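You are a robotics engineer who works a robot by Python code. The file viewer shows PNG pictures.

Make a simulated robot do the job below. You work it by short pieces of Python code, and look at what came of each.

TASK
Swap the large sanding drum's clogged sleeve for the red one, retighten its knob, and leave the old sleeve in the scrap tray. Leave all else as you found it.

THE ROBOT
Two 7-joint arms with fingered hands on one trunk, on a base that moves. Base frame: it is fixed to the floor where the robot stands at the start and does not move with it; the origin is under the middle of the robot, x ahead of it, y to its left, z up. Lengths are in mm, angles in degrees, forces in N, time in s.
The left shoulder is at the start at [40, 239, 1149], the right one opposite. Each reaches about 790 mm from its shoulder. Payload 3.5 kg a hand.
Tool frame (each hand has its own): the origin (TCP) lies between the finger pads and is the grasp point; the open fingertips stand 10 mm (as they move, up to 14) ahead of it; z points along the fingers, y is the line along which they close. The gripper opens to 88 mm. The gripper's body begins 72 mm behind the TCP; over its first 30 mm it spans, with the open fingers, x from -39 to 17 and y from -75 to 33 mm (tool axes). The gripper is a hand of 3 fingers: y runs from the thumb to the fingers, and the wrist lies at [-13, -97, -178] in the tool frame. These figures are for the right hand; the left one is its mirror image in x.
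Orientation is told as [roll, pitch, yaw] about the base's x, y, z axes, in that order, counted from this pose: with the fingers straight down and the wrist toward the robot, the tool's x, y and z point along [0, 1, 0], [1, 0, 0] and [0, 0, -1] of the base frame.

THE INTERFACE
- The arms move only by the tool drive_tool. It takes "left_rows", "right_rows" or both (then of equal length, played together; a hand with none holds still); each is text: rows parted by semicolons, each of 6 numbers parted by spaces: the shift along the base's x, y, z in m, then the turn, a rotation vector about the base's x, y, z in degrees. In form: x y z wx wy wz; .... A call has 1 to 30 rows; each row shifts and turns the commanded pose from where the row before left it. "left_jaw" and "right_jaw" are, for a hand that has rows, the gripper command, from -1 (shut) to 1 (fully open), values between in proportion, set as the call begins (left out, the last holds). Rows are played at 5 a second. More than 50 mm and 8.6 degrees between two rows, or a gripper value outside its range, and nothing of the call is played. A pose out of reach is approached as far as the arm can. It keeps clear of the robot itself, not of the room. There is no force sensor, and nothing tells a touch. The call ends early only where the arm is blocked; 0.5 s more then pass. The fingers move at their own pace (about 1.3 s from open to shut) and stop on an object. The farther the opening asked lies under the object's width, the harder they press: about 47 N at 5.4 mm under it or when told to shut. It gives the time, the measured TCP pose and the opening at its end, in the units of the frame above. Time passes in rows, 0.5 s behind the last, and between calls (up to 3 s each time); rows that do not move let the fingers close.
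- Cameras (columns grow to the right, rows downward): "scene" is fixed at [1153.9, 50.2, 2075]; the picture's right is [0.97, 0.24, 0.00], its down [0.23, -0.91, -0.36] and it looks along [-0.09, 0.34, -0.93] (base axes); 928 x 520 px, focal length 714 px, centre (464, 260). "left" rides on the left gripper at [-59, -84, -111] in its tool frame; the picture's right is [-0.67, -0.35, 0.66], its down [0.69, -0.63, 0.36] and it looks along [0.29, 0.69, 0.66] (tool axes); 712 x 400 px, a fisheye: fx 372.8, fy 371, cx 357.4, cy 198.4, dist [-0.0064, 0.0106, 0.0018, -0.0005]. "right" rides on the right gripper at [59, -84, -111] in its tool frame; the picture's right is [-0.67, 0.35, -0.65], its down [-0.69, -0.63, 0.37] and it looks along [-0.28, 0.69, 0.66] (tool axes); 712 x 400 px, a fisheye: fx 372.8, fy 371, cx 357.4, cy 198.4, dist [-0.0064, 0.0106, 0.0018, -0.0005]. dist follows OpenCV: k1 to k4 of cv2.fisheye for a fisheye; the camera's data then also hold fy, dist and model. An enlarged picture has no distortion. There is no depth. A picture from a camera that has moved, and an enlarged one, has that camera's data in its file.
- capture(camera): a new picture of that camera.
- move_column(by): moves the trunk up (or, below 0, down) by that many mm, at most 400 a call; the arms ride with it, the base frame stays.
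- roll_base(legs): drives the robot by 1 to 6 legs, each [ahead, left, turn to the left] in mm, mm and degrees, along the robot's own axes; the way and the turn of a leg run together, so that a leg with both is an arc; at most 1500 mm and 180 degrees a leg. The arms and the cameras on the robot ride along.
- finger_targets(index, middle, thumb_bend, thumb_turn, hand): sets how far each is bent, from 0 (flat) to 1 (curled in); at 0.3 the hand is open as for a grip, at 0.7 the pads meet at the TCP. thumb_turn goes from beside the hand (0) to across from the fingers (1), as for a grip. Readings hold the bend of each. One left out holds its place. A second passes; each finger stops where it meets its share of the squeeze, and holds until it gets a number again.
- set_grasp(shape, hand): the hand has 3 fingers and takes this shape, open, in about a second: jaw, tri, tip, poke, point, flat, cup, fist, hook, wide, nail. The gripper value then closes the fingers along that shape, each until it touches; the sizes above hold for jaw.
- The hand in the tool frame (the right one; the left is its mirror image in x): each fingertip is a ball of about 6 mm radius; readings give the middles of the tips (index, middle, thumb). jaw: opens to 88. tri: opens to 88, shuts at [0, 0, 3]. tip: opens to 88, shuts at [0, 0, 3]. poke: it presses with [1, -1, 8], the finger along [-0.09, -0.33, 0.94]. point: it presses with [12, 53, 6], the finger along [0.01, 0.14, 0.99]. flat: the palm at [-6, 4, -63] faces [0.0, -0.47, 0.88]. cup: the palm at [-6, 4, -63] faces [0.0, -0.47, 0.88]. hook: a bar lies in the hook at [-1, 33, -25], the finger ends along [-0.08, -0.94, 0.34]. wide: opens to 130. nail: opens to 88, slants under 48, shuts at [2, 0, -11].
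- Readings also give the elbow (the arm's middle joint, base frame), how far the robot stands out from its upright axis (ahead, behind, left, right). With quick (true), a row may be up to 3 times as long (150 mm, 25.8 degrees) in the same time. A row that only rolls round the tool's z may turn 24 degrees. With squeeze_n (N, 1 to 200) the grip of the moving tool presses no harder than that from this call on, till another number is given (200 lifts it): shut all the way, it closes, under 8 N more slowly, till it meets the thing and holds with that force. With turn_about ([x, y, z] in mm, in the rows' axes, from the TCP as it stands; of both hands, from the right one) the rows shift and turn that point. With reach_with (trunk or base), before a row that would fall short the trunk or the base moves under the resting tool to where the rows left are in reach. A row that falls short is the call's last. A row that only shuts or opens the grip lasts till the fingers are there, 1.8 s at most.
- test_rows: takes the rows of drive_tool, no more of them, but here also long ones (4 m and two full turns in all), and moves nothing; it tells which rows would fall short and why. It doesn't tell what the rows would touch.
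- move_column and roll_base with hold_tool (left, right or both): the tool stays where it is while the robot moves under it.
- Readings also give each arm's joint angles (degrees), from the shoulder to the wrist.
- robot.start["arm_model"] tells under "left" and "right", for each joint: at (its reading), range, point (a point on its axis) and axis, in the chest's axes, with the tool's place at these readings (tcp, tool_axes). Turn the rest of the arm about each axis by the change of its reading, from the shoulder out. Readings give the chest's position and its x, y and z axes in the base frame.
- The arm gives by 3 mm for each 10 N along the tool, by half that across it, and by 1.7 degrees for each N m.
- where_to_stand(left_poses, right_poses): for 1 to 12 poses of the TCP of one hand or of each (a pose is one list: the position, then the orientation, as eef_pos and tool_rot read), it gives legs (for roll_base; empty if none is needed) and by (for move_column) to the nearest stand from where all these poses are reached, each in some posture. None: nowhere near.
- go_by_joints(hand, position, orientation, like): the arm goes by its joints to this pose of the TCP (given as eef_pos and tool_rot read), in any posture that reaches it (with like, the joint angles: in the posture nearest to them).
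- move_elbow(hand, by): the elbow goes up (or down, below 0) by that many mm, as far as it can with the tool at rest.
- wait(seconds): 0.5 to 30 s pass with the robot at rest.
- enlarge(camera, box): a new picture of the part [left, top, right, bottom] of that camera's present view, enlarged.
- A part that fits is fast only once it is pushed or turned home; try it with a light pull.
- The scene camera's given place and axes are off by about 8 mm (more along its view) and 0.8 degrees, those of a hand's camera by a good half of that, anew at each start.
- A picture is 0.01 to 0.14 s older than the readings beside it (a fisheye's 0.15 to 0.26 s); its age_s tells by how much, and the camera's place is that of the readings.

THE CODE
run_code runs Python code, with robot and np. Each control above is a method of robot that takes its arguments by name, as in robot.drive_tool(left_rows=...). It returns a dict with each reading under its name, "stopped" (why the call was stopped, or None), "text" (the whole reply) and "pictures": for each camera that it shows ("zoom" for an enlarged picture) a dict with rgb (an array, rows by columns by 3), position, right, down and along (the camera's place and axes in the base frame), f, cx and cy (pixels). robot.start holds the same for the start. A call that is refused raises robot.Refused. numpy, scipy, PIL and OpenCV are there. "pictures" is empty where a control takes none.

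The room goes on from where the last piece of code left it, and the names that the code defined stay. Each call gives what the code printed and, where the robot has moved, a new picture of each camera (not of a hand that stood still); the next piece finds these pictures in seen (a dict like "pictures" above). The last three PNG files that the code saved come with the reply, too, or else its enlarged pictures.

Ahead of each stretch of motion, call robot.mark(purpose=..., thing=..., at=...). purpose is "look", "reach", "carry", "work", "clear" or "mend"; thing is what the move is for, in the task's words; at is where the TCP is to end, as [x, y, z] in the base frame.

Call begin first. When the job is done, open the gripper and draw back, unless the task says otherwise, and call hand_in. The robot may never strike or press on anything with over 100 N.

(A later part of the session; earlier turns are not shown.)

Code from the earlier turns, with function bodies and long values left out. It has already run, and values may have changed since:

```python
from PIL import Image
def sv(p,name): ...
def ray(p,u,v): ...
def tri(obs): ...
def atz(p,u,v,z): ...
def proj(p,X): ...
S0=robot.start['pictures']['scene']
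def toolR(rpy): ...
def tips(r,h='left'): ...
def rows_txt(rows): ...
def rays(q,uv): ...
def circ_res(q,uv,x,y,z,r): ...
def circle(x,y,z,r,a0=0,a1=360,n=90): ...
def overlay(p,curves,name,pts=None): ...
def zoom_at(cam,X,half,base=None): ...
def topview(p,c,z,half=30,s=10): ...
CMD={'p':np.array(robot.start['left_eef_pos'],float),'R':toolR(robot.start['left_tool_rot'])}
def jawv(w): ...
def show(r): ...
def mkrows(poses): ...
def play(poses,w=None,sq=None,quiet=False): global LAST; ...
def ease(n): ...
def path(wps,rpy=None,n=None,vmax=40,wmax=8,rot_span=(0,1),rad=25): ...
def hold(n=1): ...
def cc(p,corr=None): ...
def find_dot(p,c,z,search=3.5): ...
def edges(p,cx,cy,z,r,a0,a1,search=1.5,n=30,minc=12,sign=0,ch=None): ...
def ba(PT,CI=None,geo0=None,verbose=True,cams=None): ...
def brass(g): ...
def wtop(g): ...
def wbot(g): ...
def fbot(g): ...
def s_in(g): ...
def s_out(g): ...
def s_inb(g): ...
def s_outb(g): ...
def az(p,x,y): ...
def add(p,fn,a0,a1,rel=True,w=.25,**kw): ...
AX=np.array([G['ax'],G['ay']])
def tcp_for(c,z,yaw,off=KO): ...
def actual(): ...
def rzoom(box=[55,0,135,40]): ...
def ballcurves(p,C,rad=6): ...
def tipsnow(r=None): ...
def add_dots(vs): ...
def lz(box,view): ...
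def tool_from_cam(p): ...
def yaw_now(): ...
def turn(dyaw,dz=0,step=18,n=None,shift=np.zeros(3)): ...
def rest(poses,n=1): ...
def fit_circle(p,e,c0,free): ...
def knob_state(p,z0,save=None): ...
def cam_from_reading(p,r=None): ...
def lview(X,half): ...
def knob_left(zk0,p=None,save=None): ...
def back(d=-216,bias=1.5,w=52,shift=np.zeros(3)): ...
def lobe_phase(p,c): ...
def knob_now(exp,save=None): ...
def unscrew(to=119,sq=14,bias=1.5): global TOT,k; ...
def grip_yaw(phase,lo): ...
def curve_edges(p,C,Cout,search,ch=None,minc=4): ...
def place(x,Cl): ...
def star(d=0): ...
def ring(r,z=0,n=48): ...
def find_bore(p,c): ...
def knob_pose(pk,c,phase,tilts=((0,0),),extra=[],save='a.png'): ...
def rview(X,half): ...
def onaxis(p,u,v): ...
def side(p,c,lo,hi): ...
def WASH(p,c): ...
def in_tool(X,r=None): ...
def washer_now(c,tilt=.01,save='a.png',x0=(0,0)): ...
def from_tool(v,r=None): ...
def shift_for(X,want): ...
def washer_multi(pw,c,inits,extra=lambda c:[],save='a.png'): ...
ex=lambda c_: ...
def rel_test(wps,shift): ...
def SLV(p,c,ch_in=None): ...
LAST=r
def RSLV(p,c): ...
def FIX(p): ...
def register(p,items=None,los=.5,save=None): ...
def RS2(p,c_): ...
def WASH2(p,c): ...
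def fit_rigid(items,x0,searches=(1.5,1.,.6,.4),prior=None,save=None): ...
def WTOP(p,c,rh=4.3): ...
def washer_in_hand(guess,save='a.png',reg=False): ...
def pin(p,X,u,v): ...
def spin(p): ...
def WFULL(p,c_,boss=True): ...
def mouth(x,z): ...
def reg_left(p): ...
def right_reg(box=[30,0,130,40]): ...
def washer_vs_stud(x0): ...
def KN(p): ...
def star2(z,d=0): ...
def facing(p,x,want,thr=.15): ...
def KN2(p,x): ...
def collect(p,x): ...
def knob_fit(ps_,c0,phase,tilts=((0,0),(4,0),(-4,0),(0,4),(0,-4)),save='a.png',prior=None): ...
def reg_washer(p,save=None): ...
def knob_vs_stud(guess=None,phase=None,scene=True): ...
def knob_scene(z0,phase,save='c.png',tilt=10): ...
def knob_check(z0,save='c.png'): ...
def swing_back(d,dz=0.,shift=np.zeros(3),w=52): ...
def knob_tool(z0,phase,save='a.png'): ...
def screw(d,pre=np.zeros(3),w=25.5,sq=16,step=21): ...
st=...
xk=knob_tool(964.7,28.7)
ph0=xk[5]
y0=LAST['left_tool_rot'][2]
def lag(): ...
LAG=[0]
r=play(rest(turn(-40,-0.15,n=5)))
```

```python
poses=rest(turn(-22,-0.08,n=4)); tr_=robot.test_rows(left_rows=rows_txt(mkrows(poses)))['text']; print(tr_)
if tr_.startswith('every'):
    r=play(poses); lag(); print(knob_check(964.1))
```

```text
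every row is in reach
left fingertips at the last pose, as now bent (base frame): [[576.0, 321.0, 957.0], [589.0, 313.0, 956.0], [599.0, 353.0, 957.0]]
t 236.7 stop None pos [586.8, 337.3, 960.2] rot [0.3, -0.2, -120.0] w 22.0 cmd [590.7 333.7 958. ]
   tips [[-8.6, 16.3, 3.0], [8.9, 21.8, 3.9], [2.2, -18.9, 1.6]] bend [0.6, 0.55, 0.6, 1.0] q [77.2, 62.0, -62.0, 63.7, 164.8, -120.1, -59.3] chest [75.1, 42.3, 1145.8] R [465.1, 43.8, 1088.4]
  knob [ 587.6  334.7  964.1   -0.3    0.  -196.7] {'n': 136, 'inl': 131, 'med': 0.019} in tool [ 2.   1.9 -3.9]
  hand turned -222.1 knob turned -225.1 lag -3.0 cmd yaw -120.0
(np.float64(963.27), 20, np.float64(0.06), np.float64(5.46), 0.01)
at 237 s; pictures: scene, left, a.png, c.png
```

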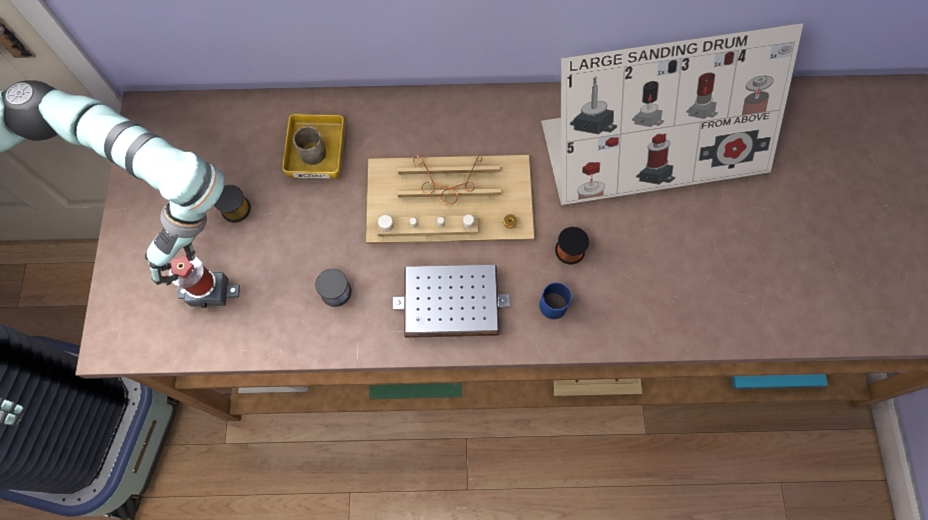

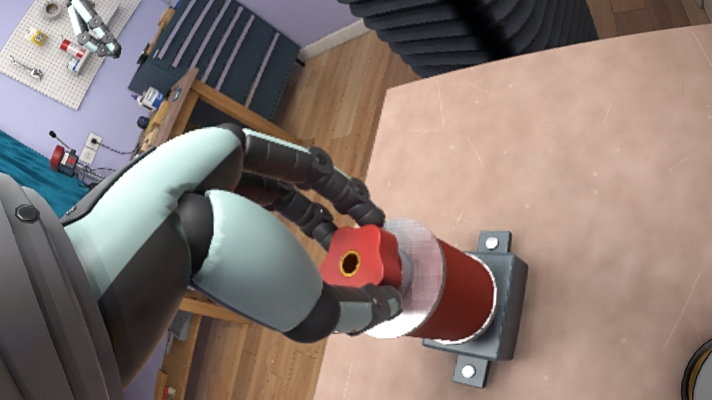

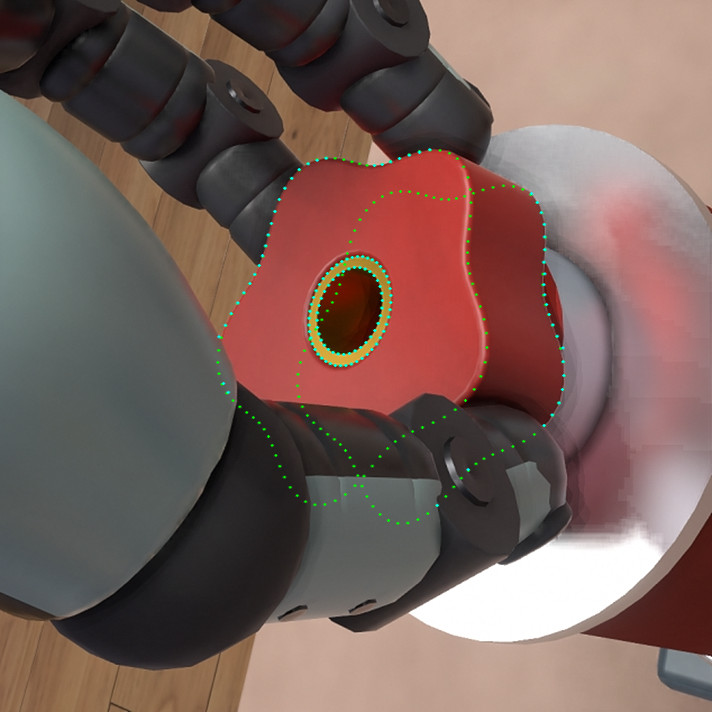

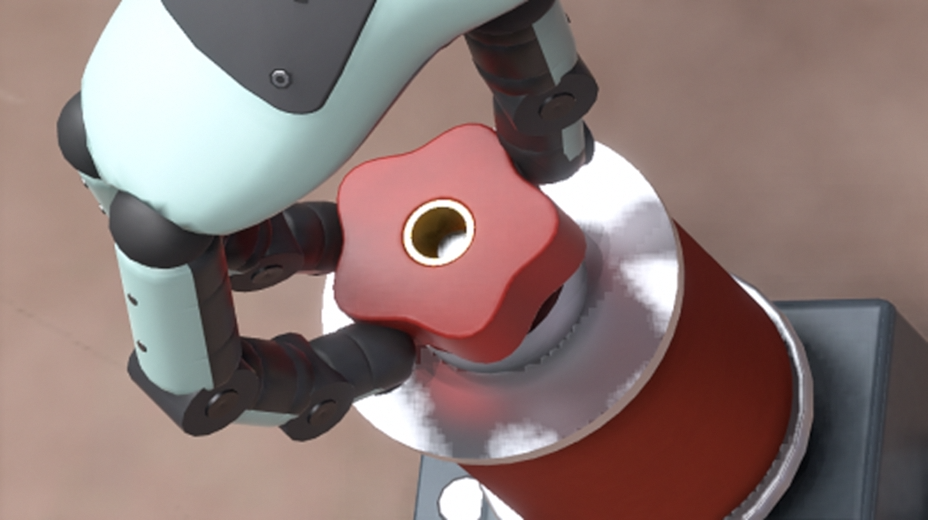

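```python
swing_back(69,0,shift=np.array([0.5,-0.8,0]),w=50)
xk=knob_tool(964.1,19.3); ph0=xk[5]; y0=LAST['left_tool_rot'][2]; LAG=[0]
d=shift_for(xk,[1.2,-0.3,-3.3]); print(d)
robot.mark(purpose='work',thing="tighten the knob",at=[589.7,333.3,960.5])
play(path([CMD['p']+d],n=1),w=38,quiet=True)
play(hold(1),w=21,sq=47)
r=play(rest(turn(-25,-0.08,n=4)))
lag(); print(knob_check(964.1))
```

```text
t 239.9 stop None pos [591.9, 334.4, 959.9] rot [0.2, 0.0, -51.1] w 49.6 cmd [591.1 331.4 958. ]
   tips [[-4.9, 32.0, 3.4], [9.0, 30.8, 2.6], [-0.2, -32.6, 1.6]] bend [0.47, 0.47, 0.48, 1.0] q [68.1, 82.7, -60.9, 98.6, 123.2, -58.1, -10.1] chest [77.4, 40.3, 1146.2] R [465.3, 43.7, 1087.0]
  knob [591.  333.4 963.5  -0.1  -0.2  20.1] {'n': 160, 'inl': 155, 'med': 0.018} in tool [-1.4  0.2 -3.6]
[-1.66692001 -2.01145105  0.28153641]
t 241.5 stop None pos [588.4, 331.7, 958.8] rot [0.3, 0.0, -51.1] w 23.0 cmd [589.4 329.4 958.2]
   tips [[-6.7, 18.6, 2.5], [9.0, 19.6, 1.1], [-1.7, -20.2, 1.4]] bend [0.59, 0.58, 0.56, 1.0] q [68.0, 82.8, -61.0, 99.4, 122.5, -57.7, -9.4] chest [76.7, 41.5, 1145.8] R [464.4, 43.8, 1087.3]
t 243.0 stop None pos [588.5, 331.6, 959.3] rot [0.1, 0.1, -75.6] w 23.6 cmd [589.2 330.  958.2]
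   tips [[-5.0, 18.8, 3.3], [9.3, 19.2, 3.2], [-3.8, -21.6, 3.4]] bend [0.59, 0.59, 0.56, 0.98] q [67.5, 76.1, -56.3, 87.5, 141.5, -77.4, -34.7] chest [79.2, 41.4, 1144.8] R [466.1, 43.9, 1086.4]
  knob [590.2 332.8 963.4  -0.1  -0.2   5.3] {'n': 133, 'inl': 130, 'med': 0.022} in tool [ 1.9 -0.7 -4.1]
  hand turned -24.5 knob turned -14.9 lag 9.6 cmd yaw -76.0
(np.float64(963.26), 4, np.float64(0.06), np.float64(5.45), 0.01)
at 243 s; pictures: scene, left, a.png, c.png
```

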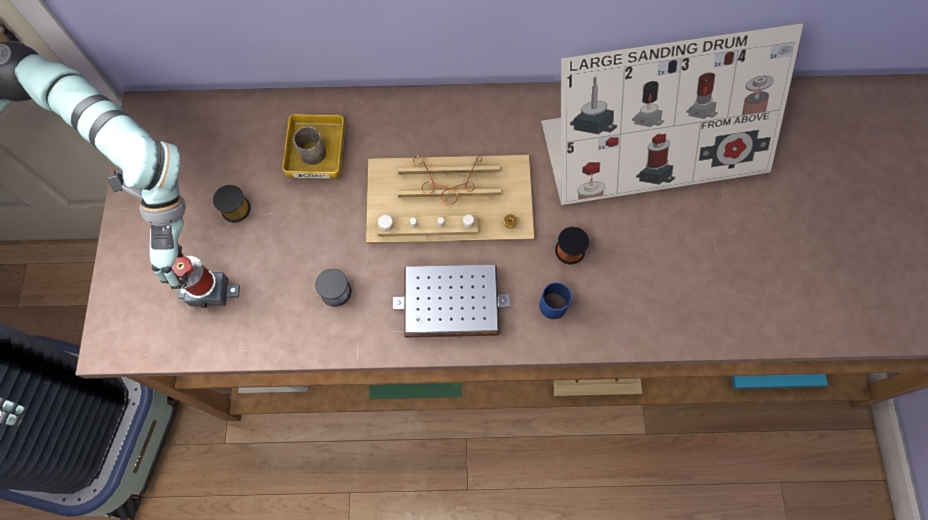

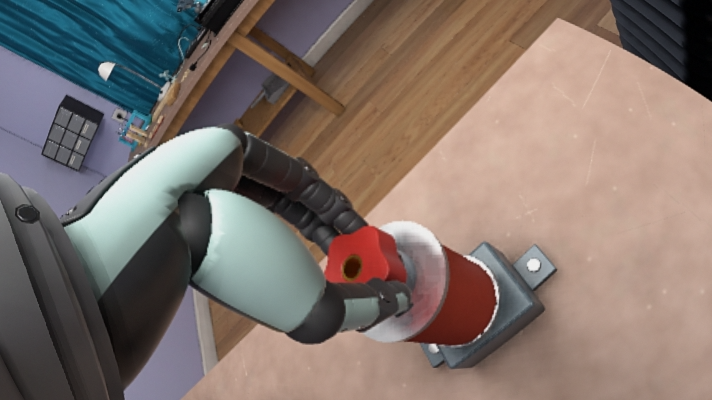

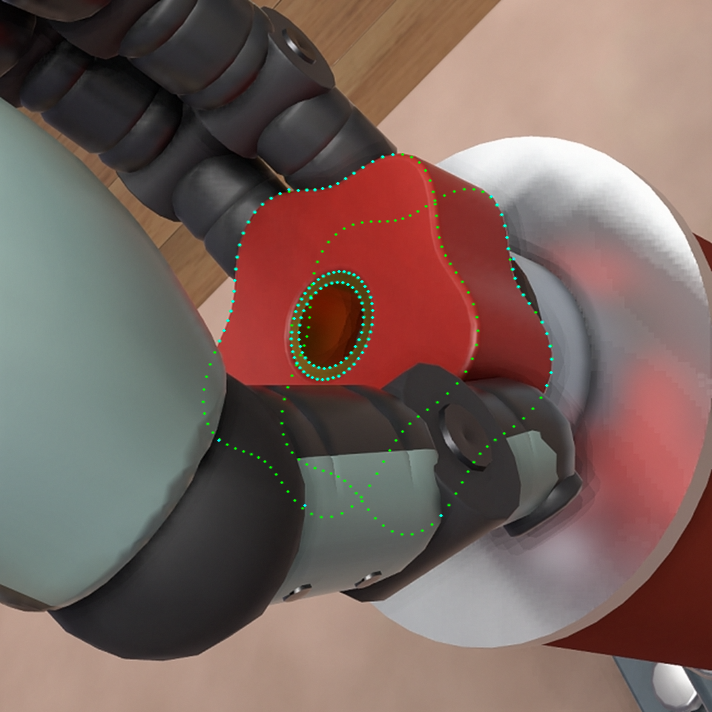

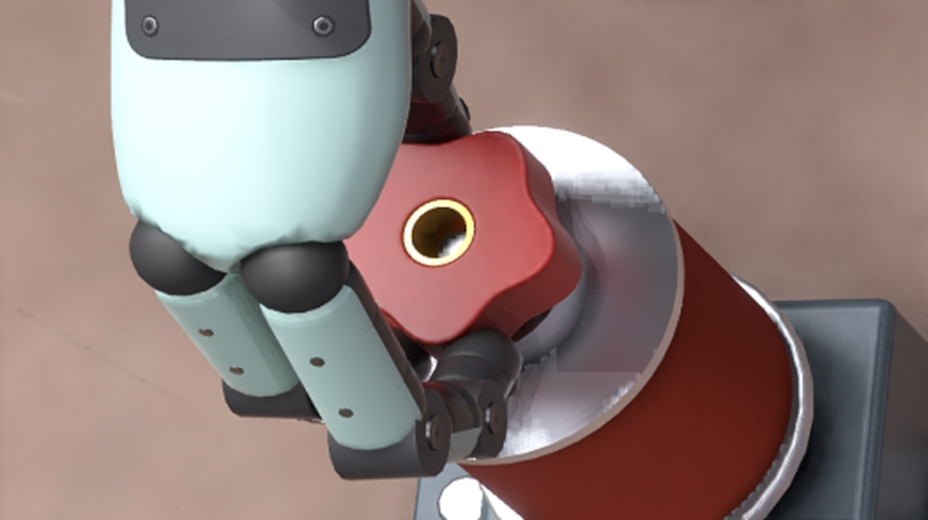

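```python
r=play(rest(turn(-16,0,n=3)))
lag(); print(knob_check(964.1))
```

```text
t 244.1 stop None pos [586.9, 332.4, 959.2] rot [0.2, -0.1, -91.4] w 23.5 cmd [589.3 330.3 958.2]
   tips [[-5.0, 18.8, 3.3], [9.5, 18.8, 2.6], [-3.0, -21.2, 3.3]] bend [0.59, 0.58, 0.56, 1.0] q [69.4, 70.8, -55.6, 79.0, 150.2, -92.7, -45.0] chest [77.2, 41.3, 1146.7] R [465.8, 44.5, 1087.1]
  knob [588.9 332.8 963.   -0.1  -0.1 -13.5] {'n': 140, 'inl': 135, 'med': 0.014} in tool [ 2.  -0.4 -3.8]
  hand turned -40.3 knob turned -33.7 lag 6.6 cmd yaw -92.0
(np.float64(963.23), 60, np.float64(0.06), np.float64(5.46), 0.02)
at 244 s; pictures: scene, left, a.png, c.png
```

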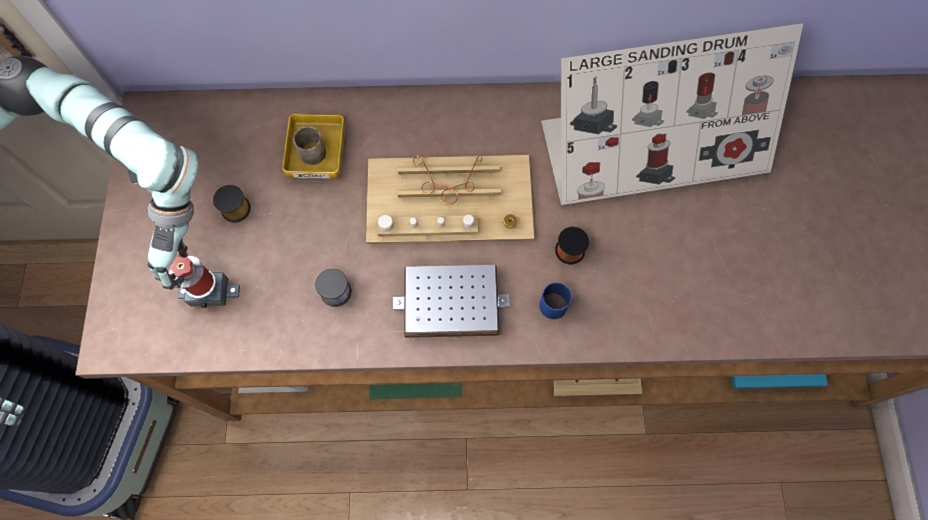

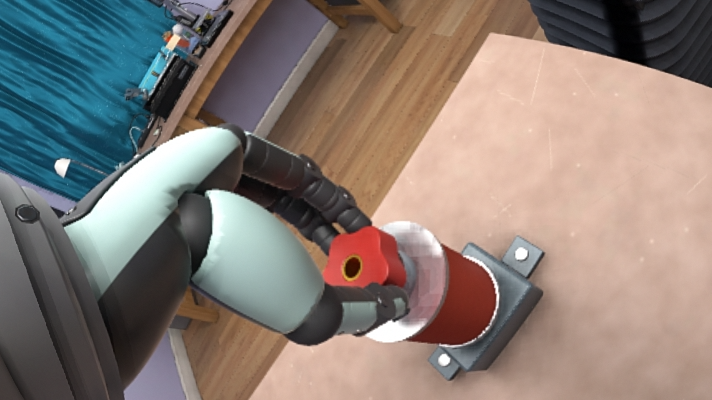

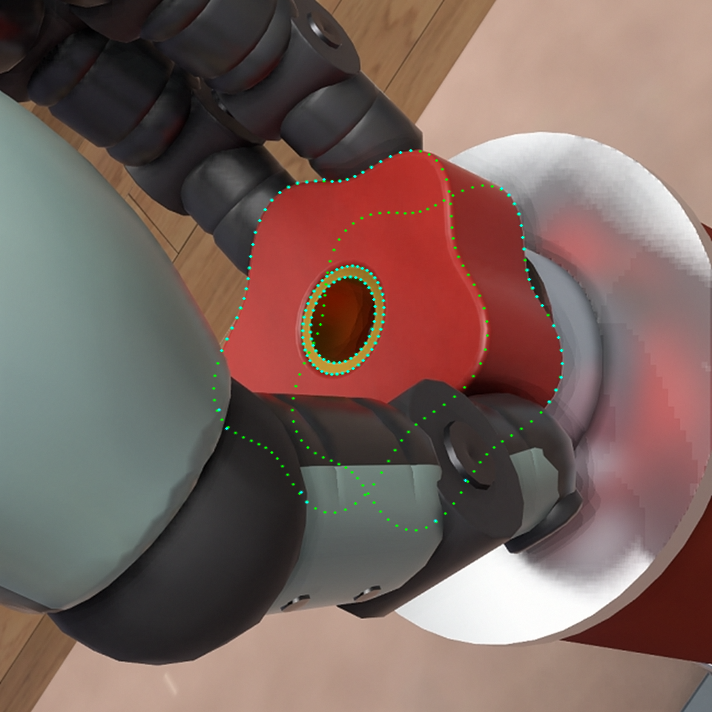

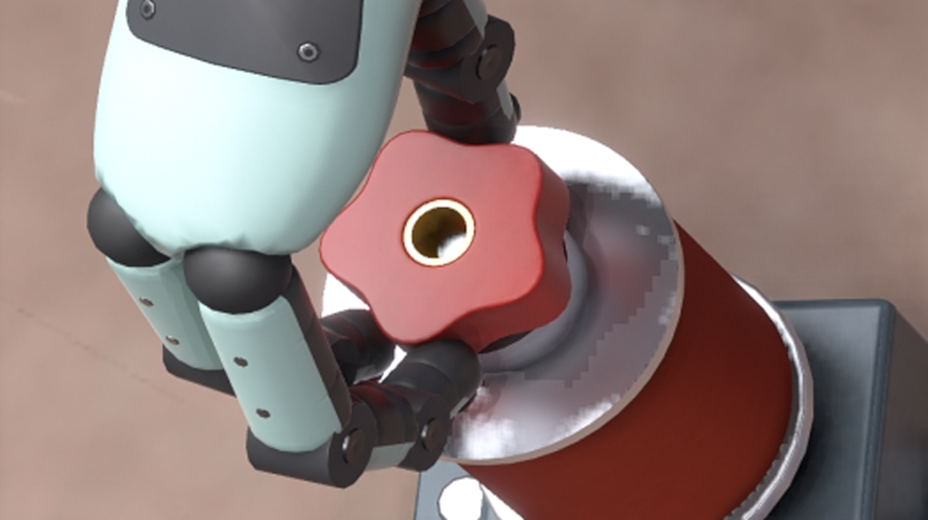

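```python
f0=zoom_at('scene',[*AX,900],45); g0=rzoom([45,0,125,70])
poses=rest(turn(-22,0,n=4)); tr_=robot.test_rows(left_rows=rows_txt(mkrows(poses)))['text']; print(tr_.split('\n')[0])
r=play(poses)
lag(); print(knob_check(964.1))
f1=zoom_at('scene',[*AX,900],45); g1=rzoom([45,0,125,70])
Image.fromarray(np.vstack([f0['rgb'],f1['rgb']])).save('a.png')
gam=lambda im:(255*(im/255.)**.6).astype(np.uint8)
Image.fromarray(np.hstack([gam(g0['rgb']),gam(g1['rgb'])])).save('b.png')
```

```text
every row is in reach
t 245.4 stop None pos [587.5, 333.7, 959.5] rot [0.0, 0.1, -113.6] w 24.1 cmd [589.4 330.8 958.2]
   tips [[-3.5, 19.0, 3.2], [9.8, 19.3, 2.4], [-3.0, -21.2, 3.3]] bend [0.59, 0.58, 0.56, 0.99] q [74.6, 63.3, -59.0, 67.0, 160.8, -114.5, -55.6] chest [76.3, 40.6, 1146.9] R [465.1, 43.7, 1087.2]
  knob [589.5 333.3 963.5  -0.1  -0.1 -33.6] {'n': 139, 'inl': 133, 'med': 0.016} in tool [ 2.  -0.4 -4. ]
  hand turned -62.5 knob turned -53.8 lag 8.7 cmd yaw -114.0
(np.float64(963.2), 37, np.float64(0.06), np.float64(5.46), 0.02)
at 245 s; pictures: scene, left, c.png, a.png, b.png
```

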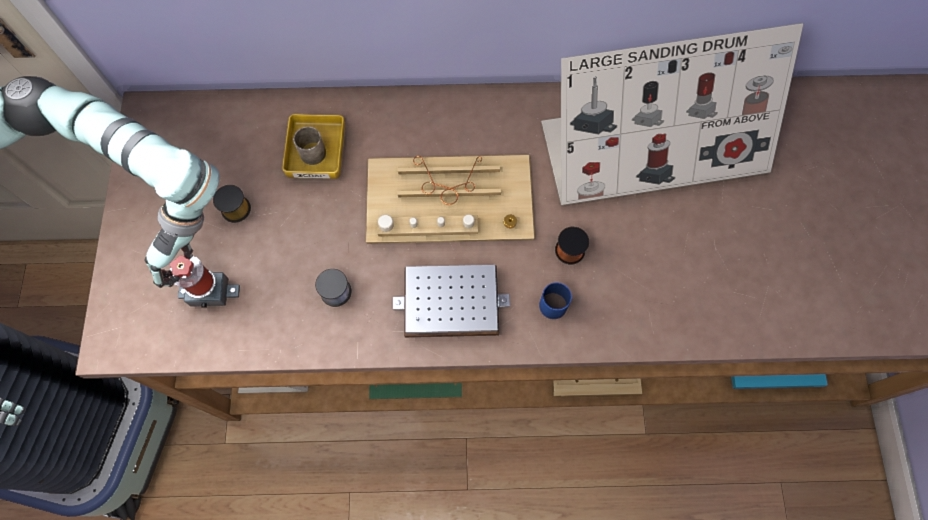

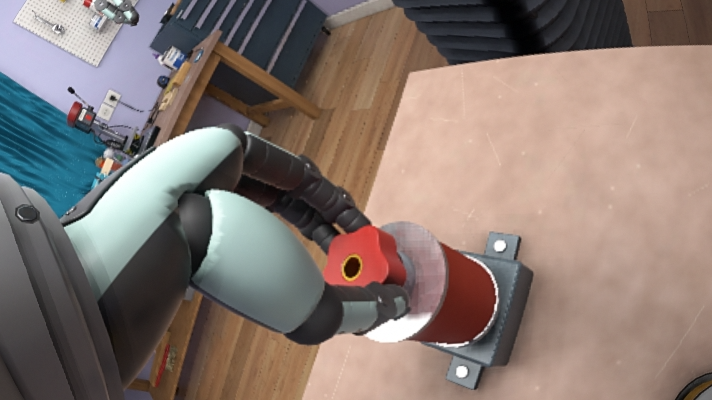

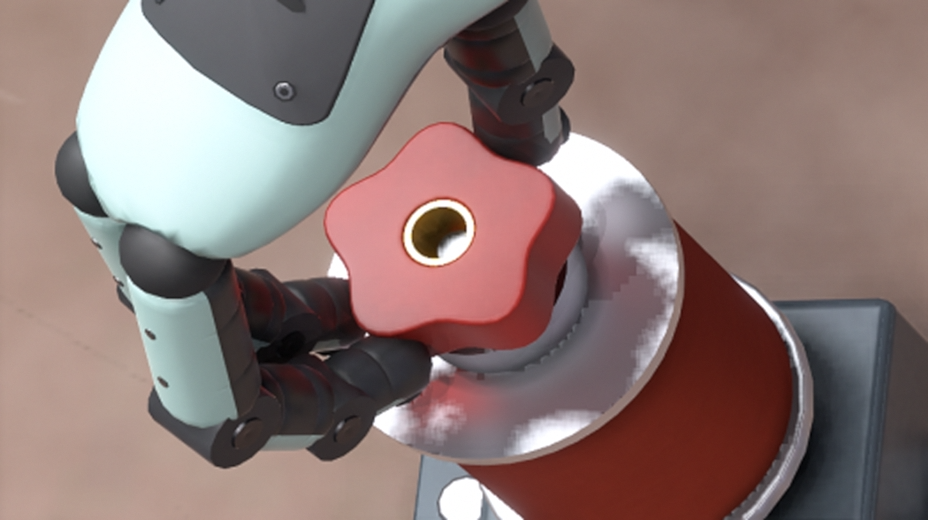

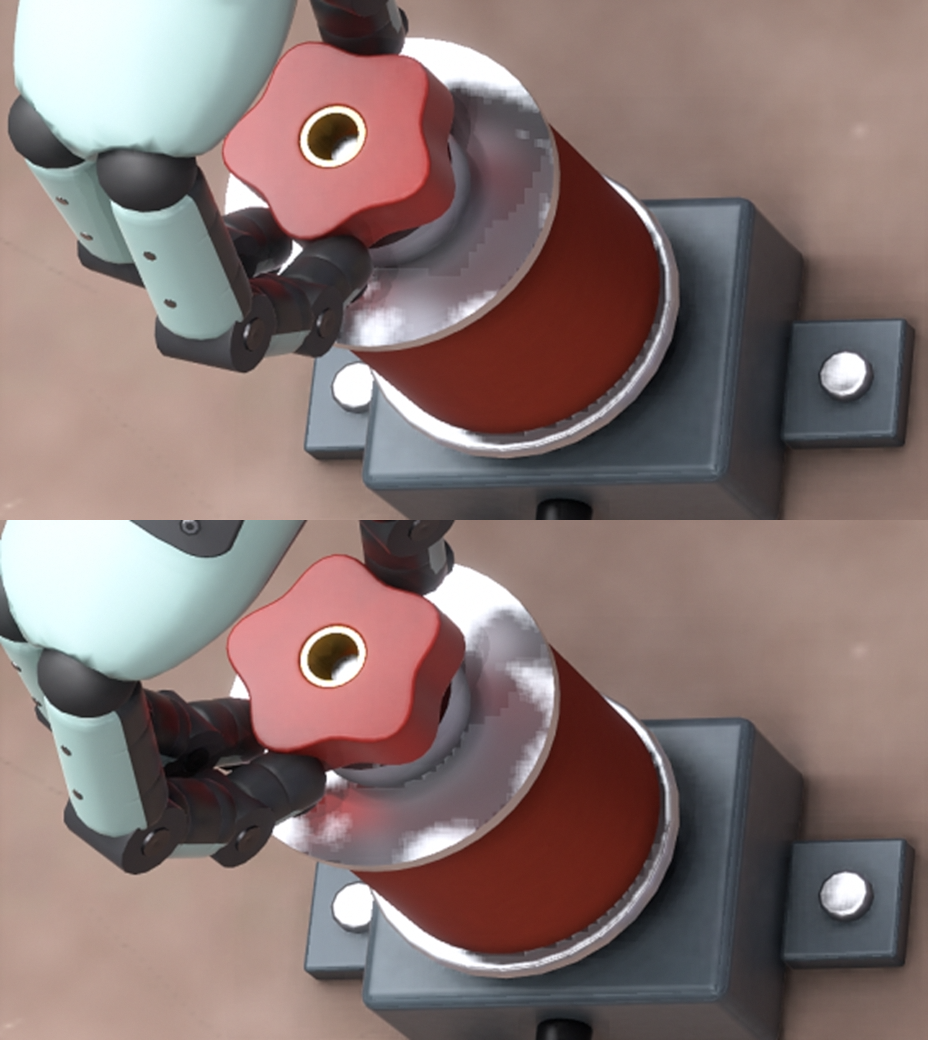

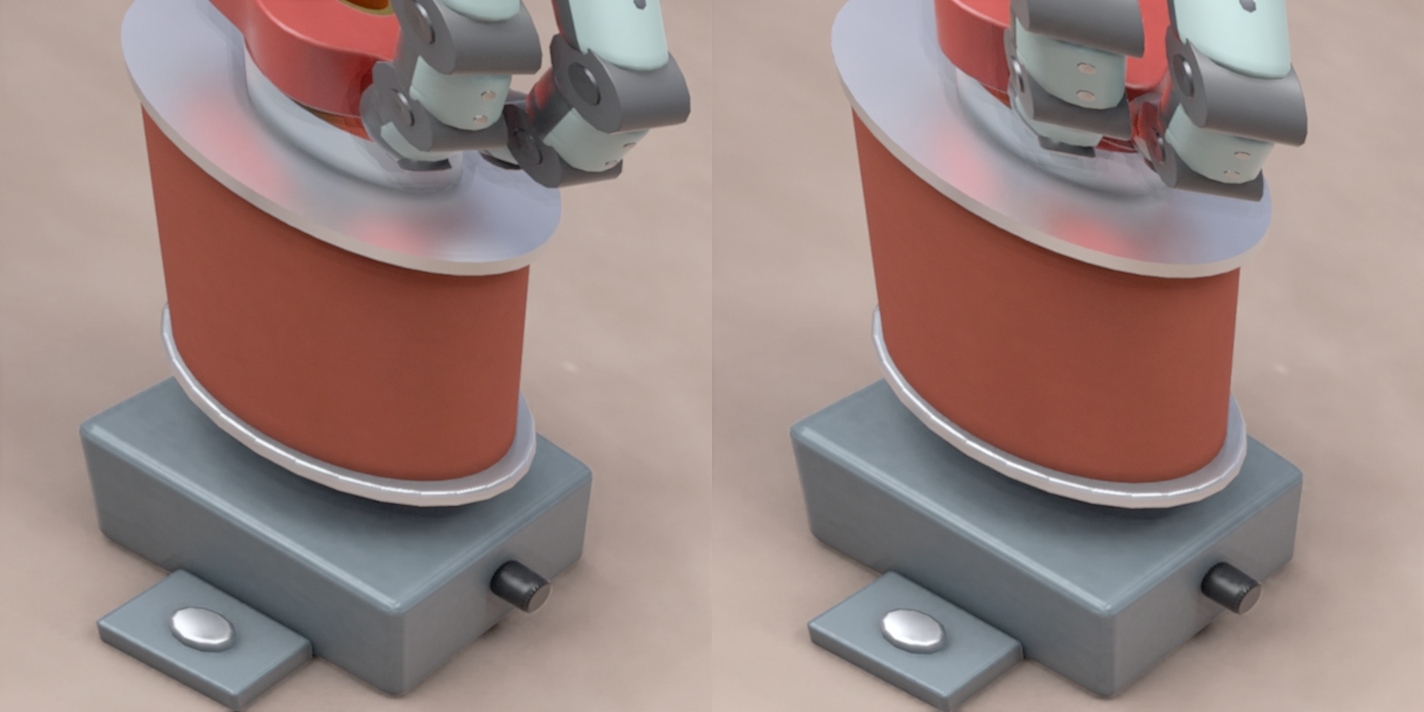

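```python
print('free yaw before release',LAST['left_tool_rot'][2])
swing_back(79,0,shift=np.array([0.0,0.3,0]),w=50)
xk=knob_tool(964.,-33.6); ph0=xk[5]; y0=LAST['left_tool_rot'][2]; LAG=[0]
d=shift_for(xk,[1.2,-0.3,-3.3]); print(d)
robot.mark(purpose='work',thing="tighten the knob",at=[589.7,333.3,960.5])
play(path([CMD['p']+d],n=1),w=38,quiet=True)
play(hold(1),w=21,sq=47)
r=play(rest(turn(-35,-0.05,n=5)))
lag(); print(knob_check(964.1))
```

```text
free yaw before release -113.6
t 248.1 stop None pos [589.6, 330.5, 961.1] rot [0.2, -0.3, -35.1] w 50.8 cmd [589.6 329.4 958.2]
   tips [[-5.0, 31.2, 3.4], [9.3, 31.6, 3.1], [0.2, -32.5, 3.0]] bend [0.47, 0.47, 0.46, 1.0] q [69.3, 84.8, -64.3, 105.9, 104.7, -51.7, 16.6] chest [75.2, 41.3, 1149.2] R [465.2, 44.3, 1086.5]
  knob [590.3 332.4 965.3  -0.3  -0.5 -31.3] {'n': 151, 'inl': 143, 'med': 0.026} in tool [ 2.  -0.5 -4.2]
[0.28247103 0.7382591  0.90339511]
t 249.8 stop None pos [588.8, 330.9, 960.3] rot [0.2, -0.2, -35.2] w 22.8 cmd [589.9 330.2 959.1]
   tips [[-4.5, 19.3, 2.2], [8.6, 19.8, 2.0], [-2.8, -20.1, 1.6]] bend [0.58, 0.58, 0.56, 0.99] q [69.2, 84.9, -64.2, 106.0, 104.8, -51.7, 16.5] chest [75.3, 41.8, 1150.7] R [464.7, 44.4, 1086.7]
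t 251.5 stop None pos [586.7, 331.4, 959.5] rot [0.0, -0.3, -70.1] w 24.1 cmd [589.5 330.9 959. ]
   tips [[-5.9, 16.8, 2.4], [10.5, 18.9, 1.8], [-7.4, -17.5, 0.5]] bend [0.61, 0.59, 0.57, 0.96] q [65.9, 76.8, -56.3, 89.3, 137.9, -72.5, -31.0] chest [73.9, 38.8, 1150.3] R [464.1, 42.7, 1089.0]
  knob [589.4 332.7 964.4   0.6  -1.4 -59.3] {'n': 67, 'inl': 34, 'med': 0.149} in tool [ 2.9 -0.3 -4.9]
  hand turned -35.0 knob turned -28.0 lag 7.0 cmd yaw -70.0
(np.float64(963.18), 33, np.float64(0.05), np.float64(5.45), 0.02)
at 251 s; pictures: scene, left, a.png, c.png
```

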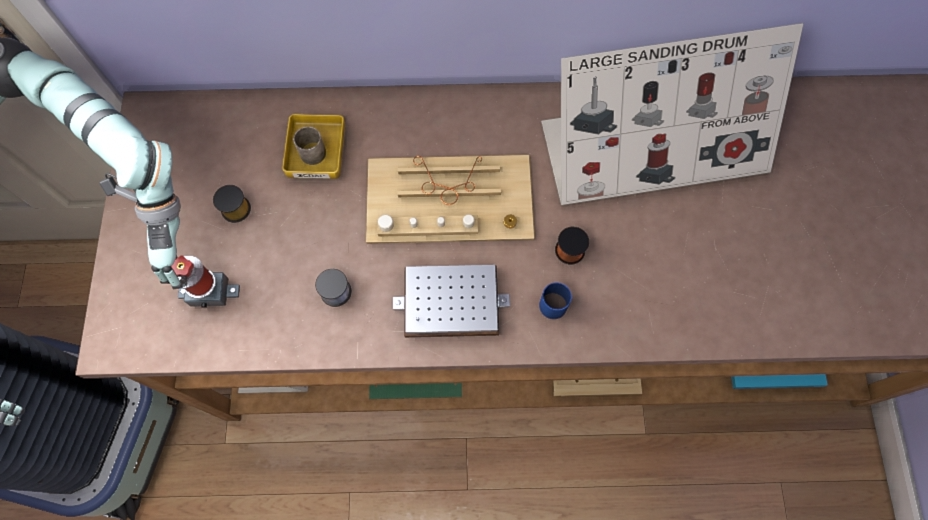

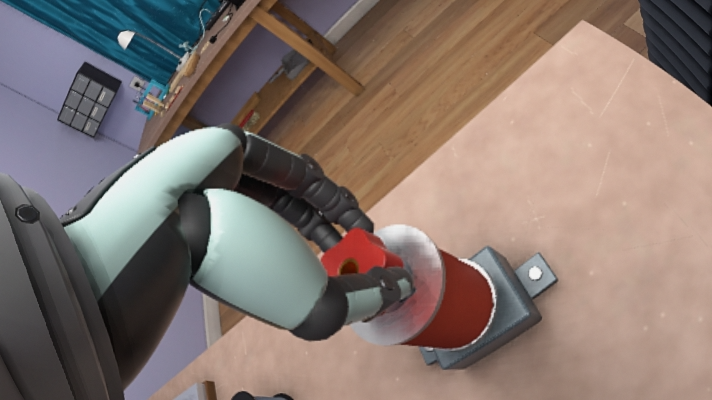

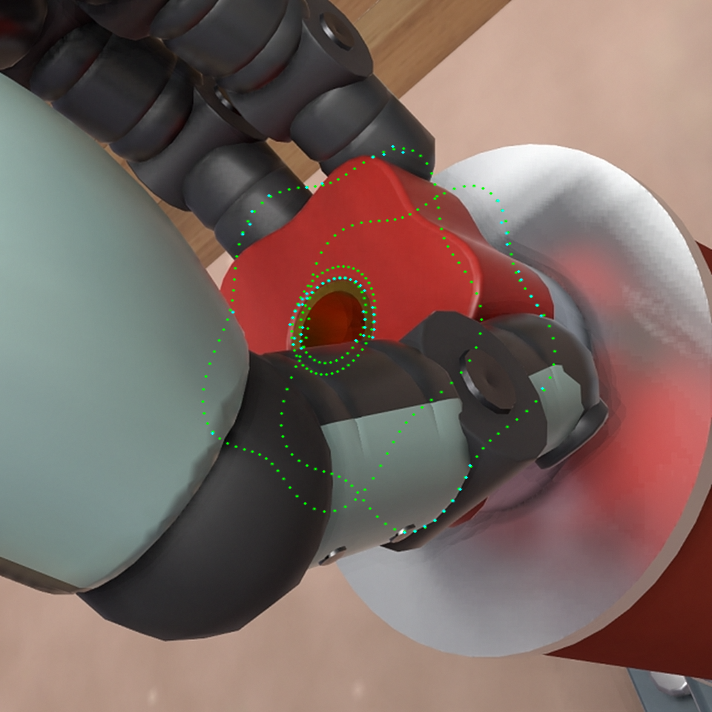

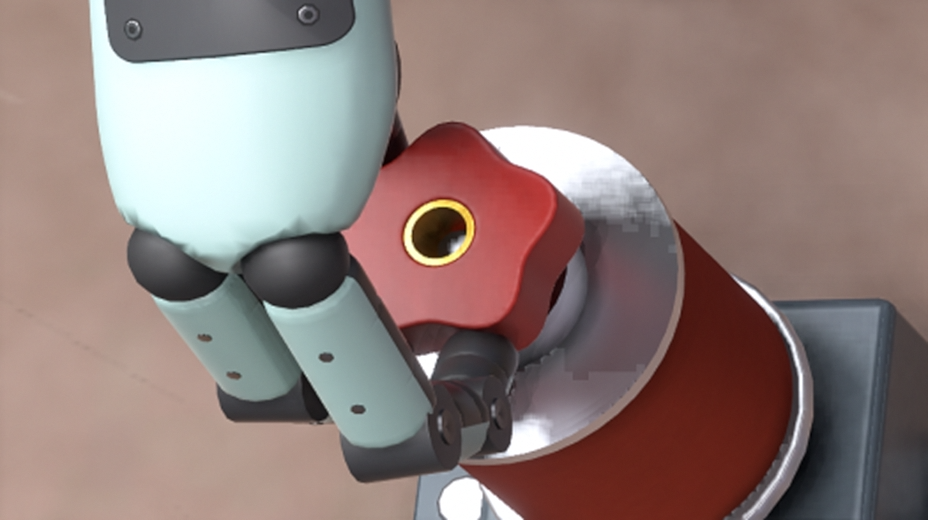

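```python
robot.mark(purpose='clear',thing="the knob",at=[470,400,1070])
play(hold(1),w=62,sq=200,quiet=True)
c0=CMD['p'].copy()
poses=rest(path([c0+[0,0,70],[470,400,1068]],[0,0,-30],n=10,rot_span=(.25,1),rad=35))
print(robot.test_rows(left_rows=rows_txt(mkrows(poses)))['text'].split('\n')[0])
r=play(poses,w=88)
print(knob_check(964.1,'c.png'))
a=rzoom([30,0,130,70]); sv(a,'b.png')
S1=robot.capture(camera='scene')['pictures']['scene']
d=np.abs(S1['rgb'].astype(int)-S0['rgb'].astype(int)).max(2)
Image.fromarray(np.clip(d*4,0,255).astype(np.uint8)).save('a.png')
```

```text
every row is in reach
t 255.5 stop None pos [468.9, 401.9, 1070.2] rot [0.1, -0.2, -30.3] w 81.0 cmd [ 470.  400. 1068.]
   tips [[-5.5, 48.5, 2.9], [9.1, 49.8, 2.7], [0.5, -50.0, 1.2]] bend [0.31, 0.3, 0.35, 0.97] q [69.2, 119.6, -57.1, 123.5, 132.1, -54.4, 6.3] chest [76.1, 41.5, 1146.7] R [465.9, 44.0, 1087.7]
(np.float64(963.27), 33, np.float64(0.06), np.float64(5.44), 0.02)
at 257 s; pictures: scene, left, c.png, b.png, a.png
```

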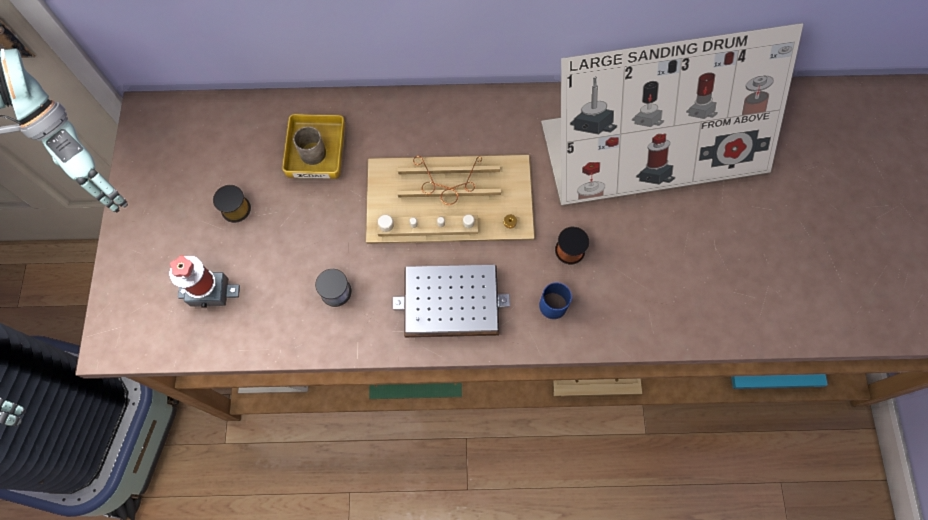

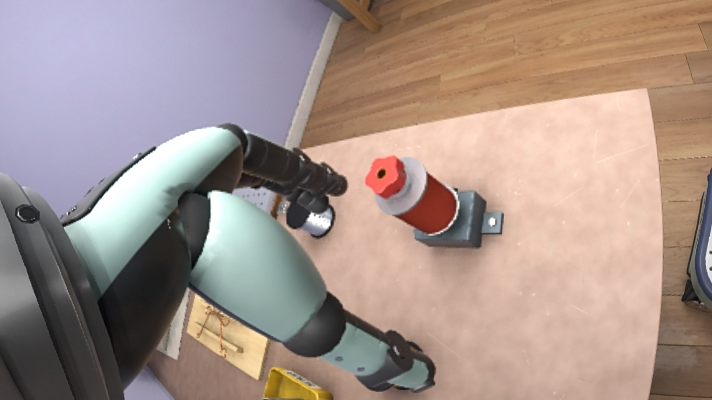

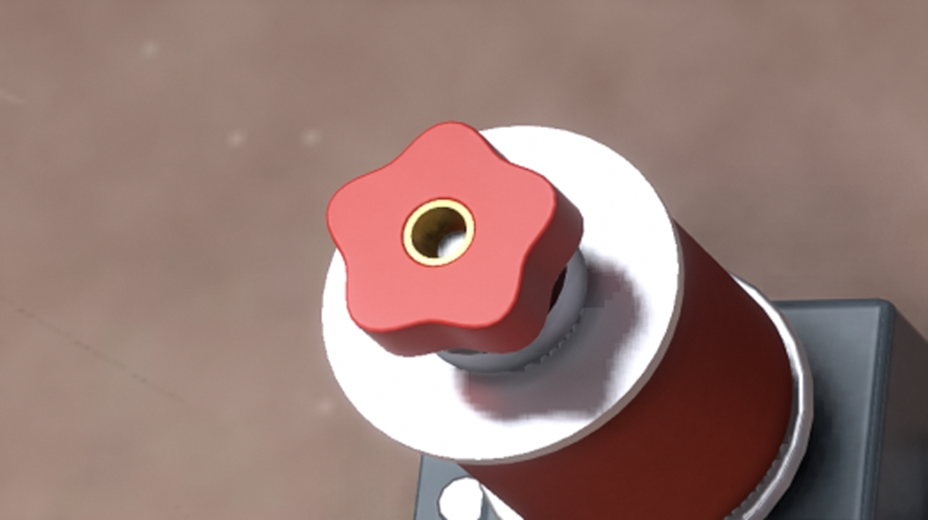

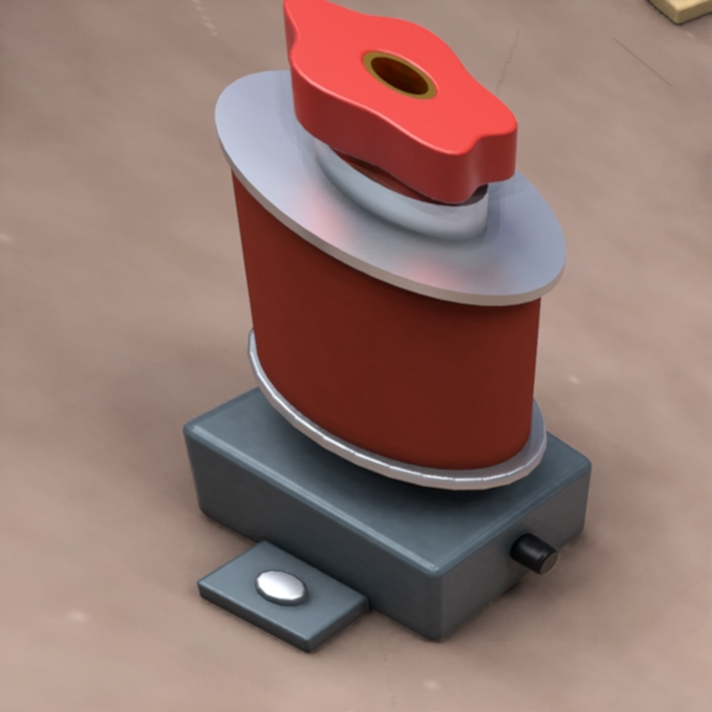

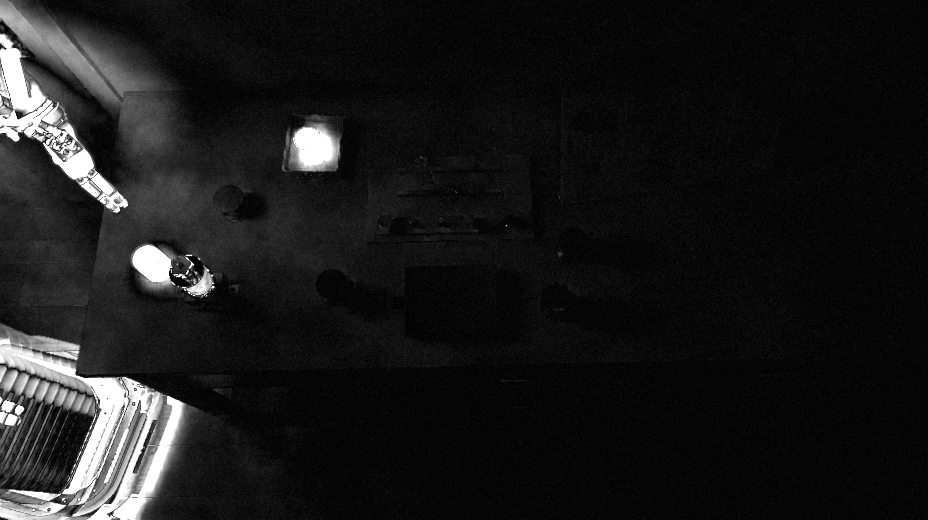

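```python
e=np.array(LAST['left_elbow']); print(e,LAST['stands out'],LAST['left_eef_pos'],LAST['right_eef_pos'])
w0,w1=np.array([-487.9,526.3]),np.array([-198.8,604.7]); t_=(w1-w0)/np.linalg.norm(w1-w0)
print('elbow to door plane',round(float((w0-e[:2])@np.array([-t_[1],t_[0]])),0))
t=zoom_at('scene',[690,660,850],80); sv(t,'a.png')
```

```text
[ 117.9  553.7 1271.2] [472.0, 258.0, 590.0, 351.0] [468.9, 401.9, 1070.2] [465.9, 44.0, 1087.7]
elbow to door plane 132.0
at 259 s; pictures: a.png
```

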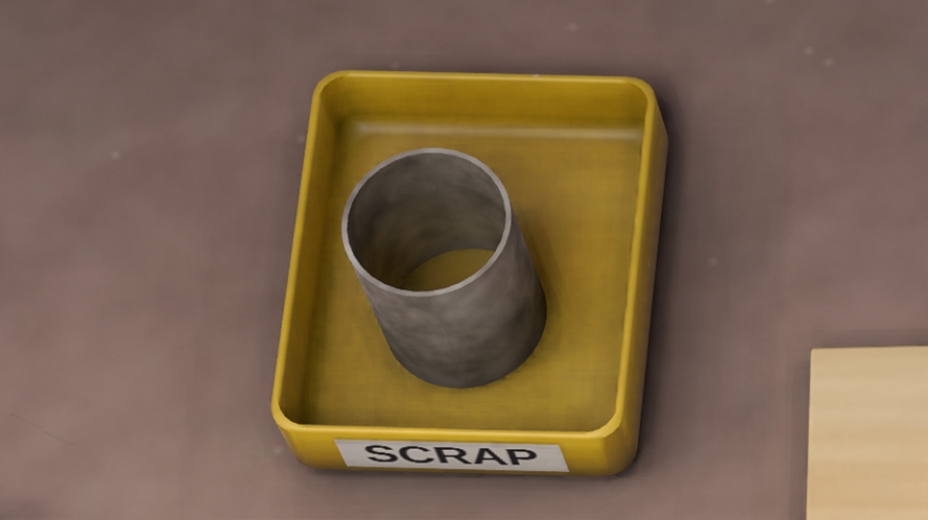

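Request:
hand_in()

```text
Handed in.
```

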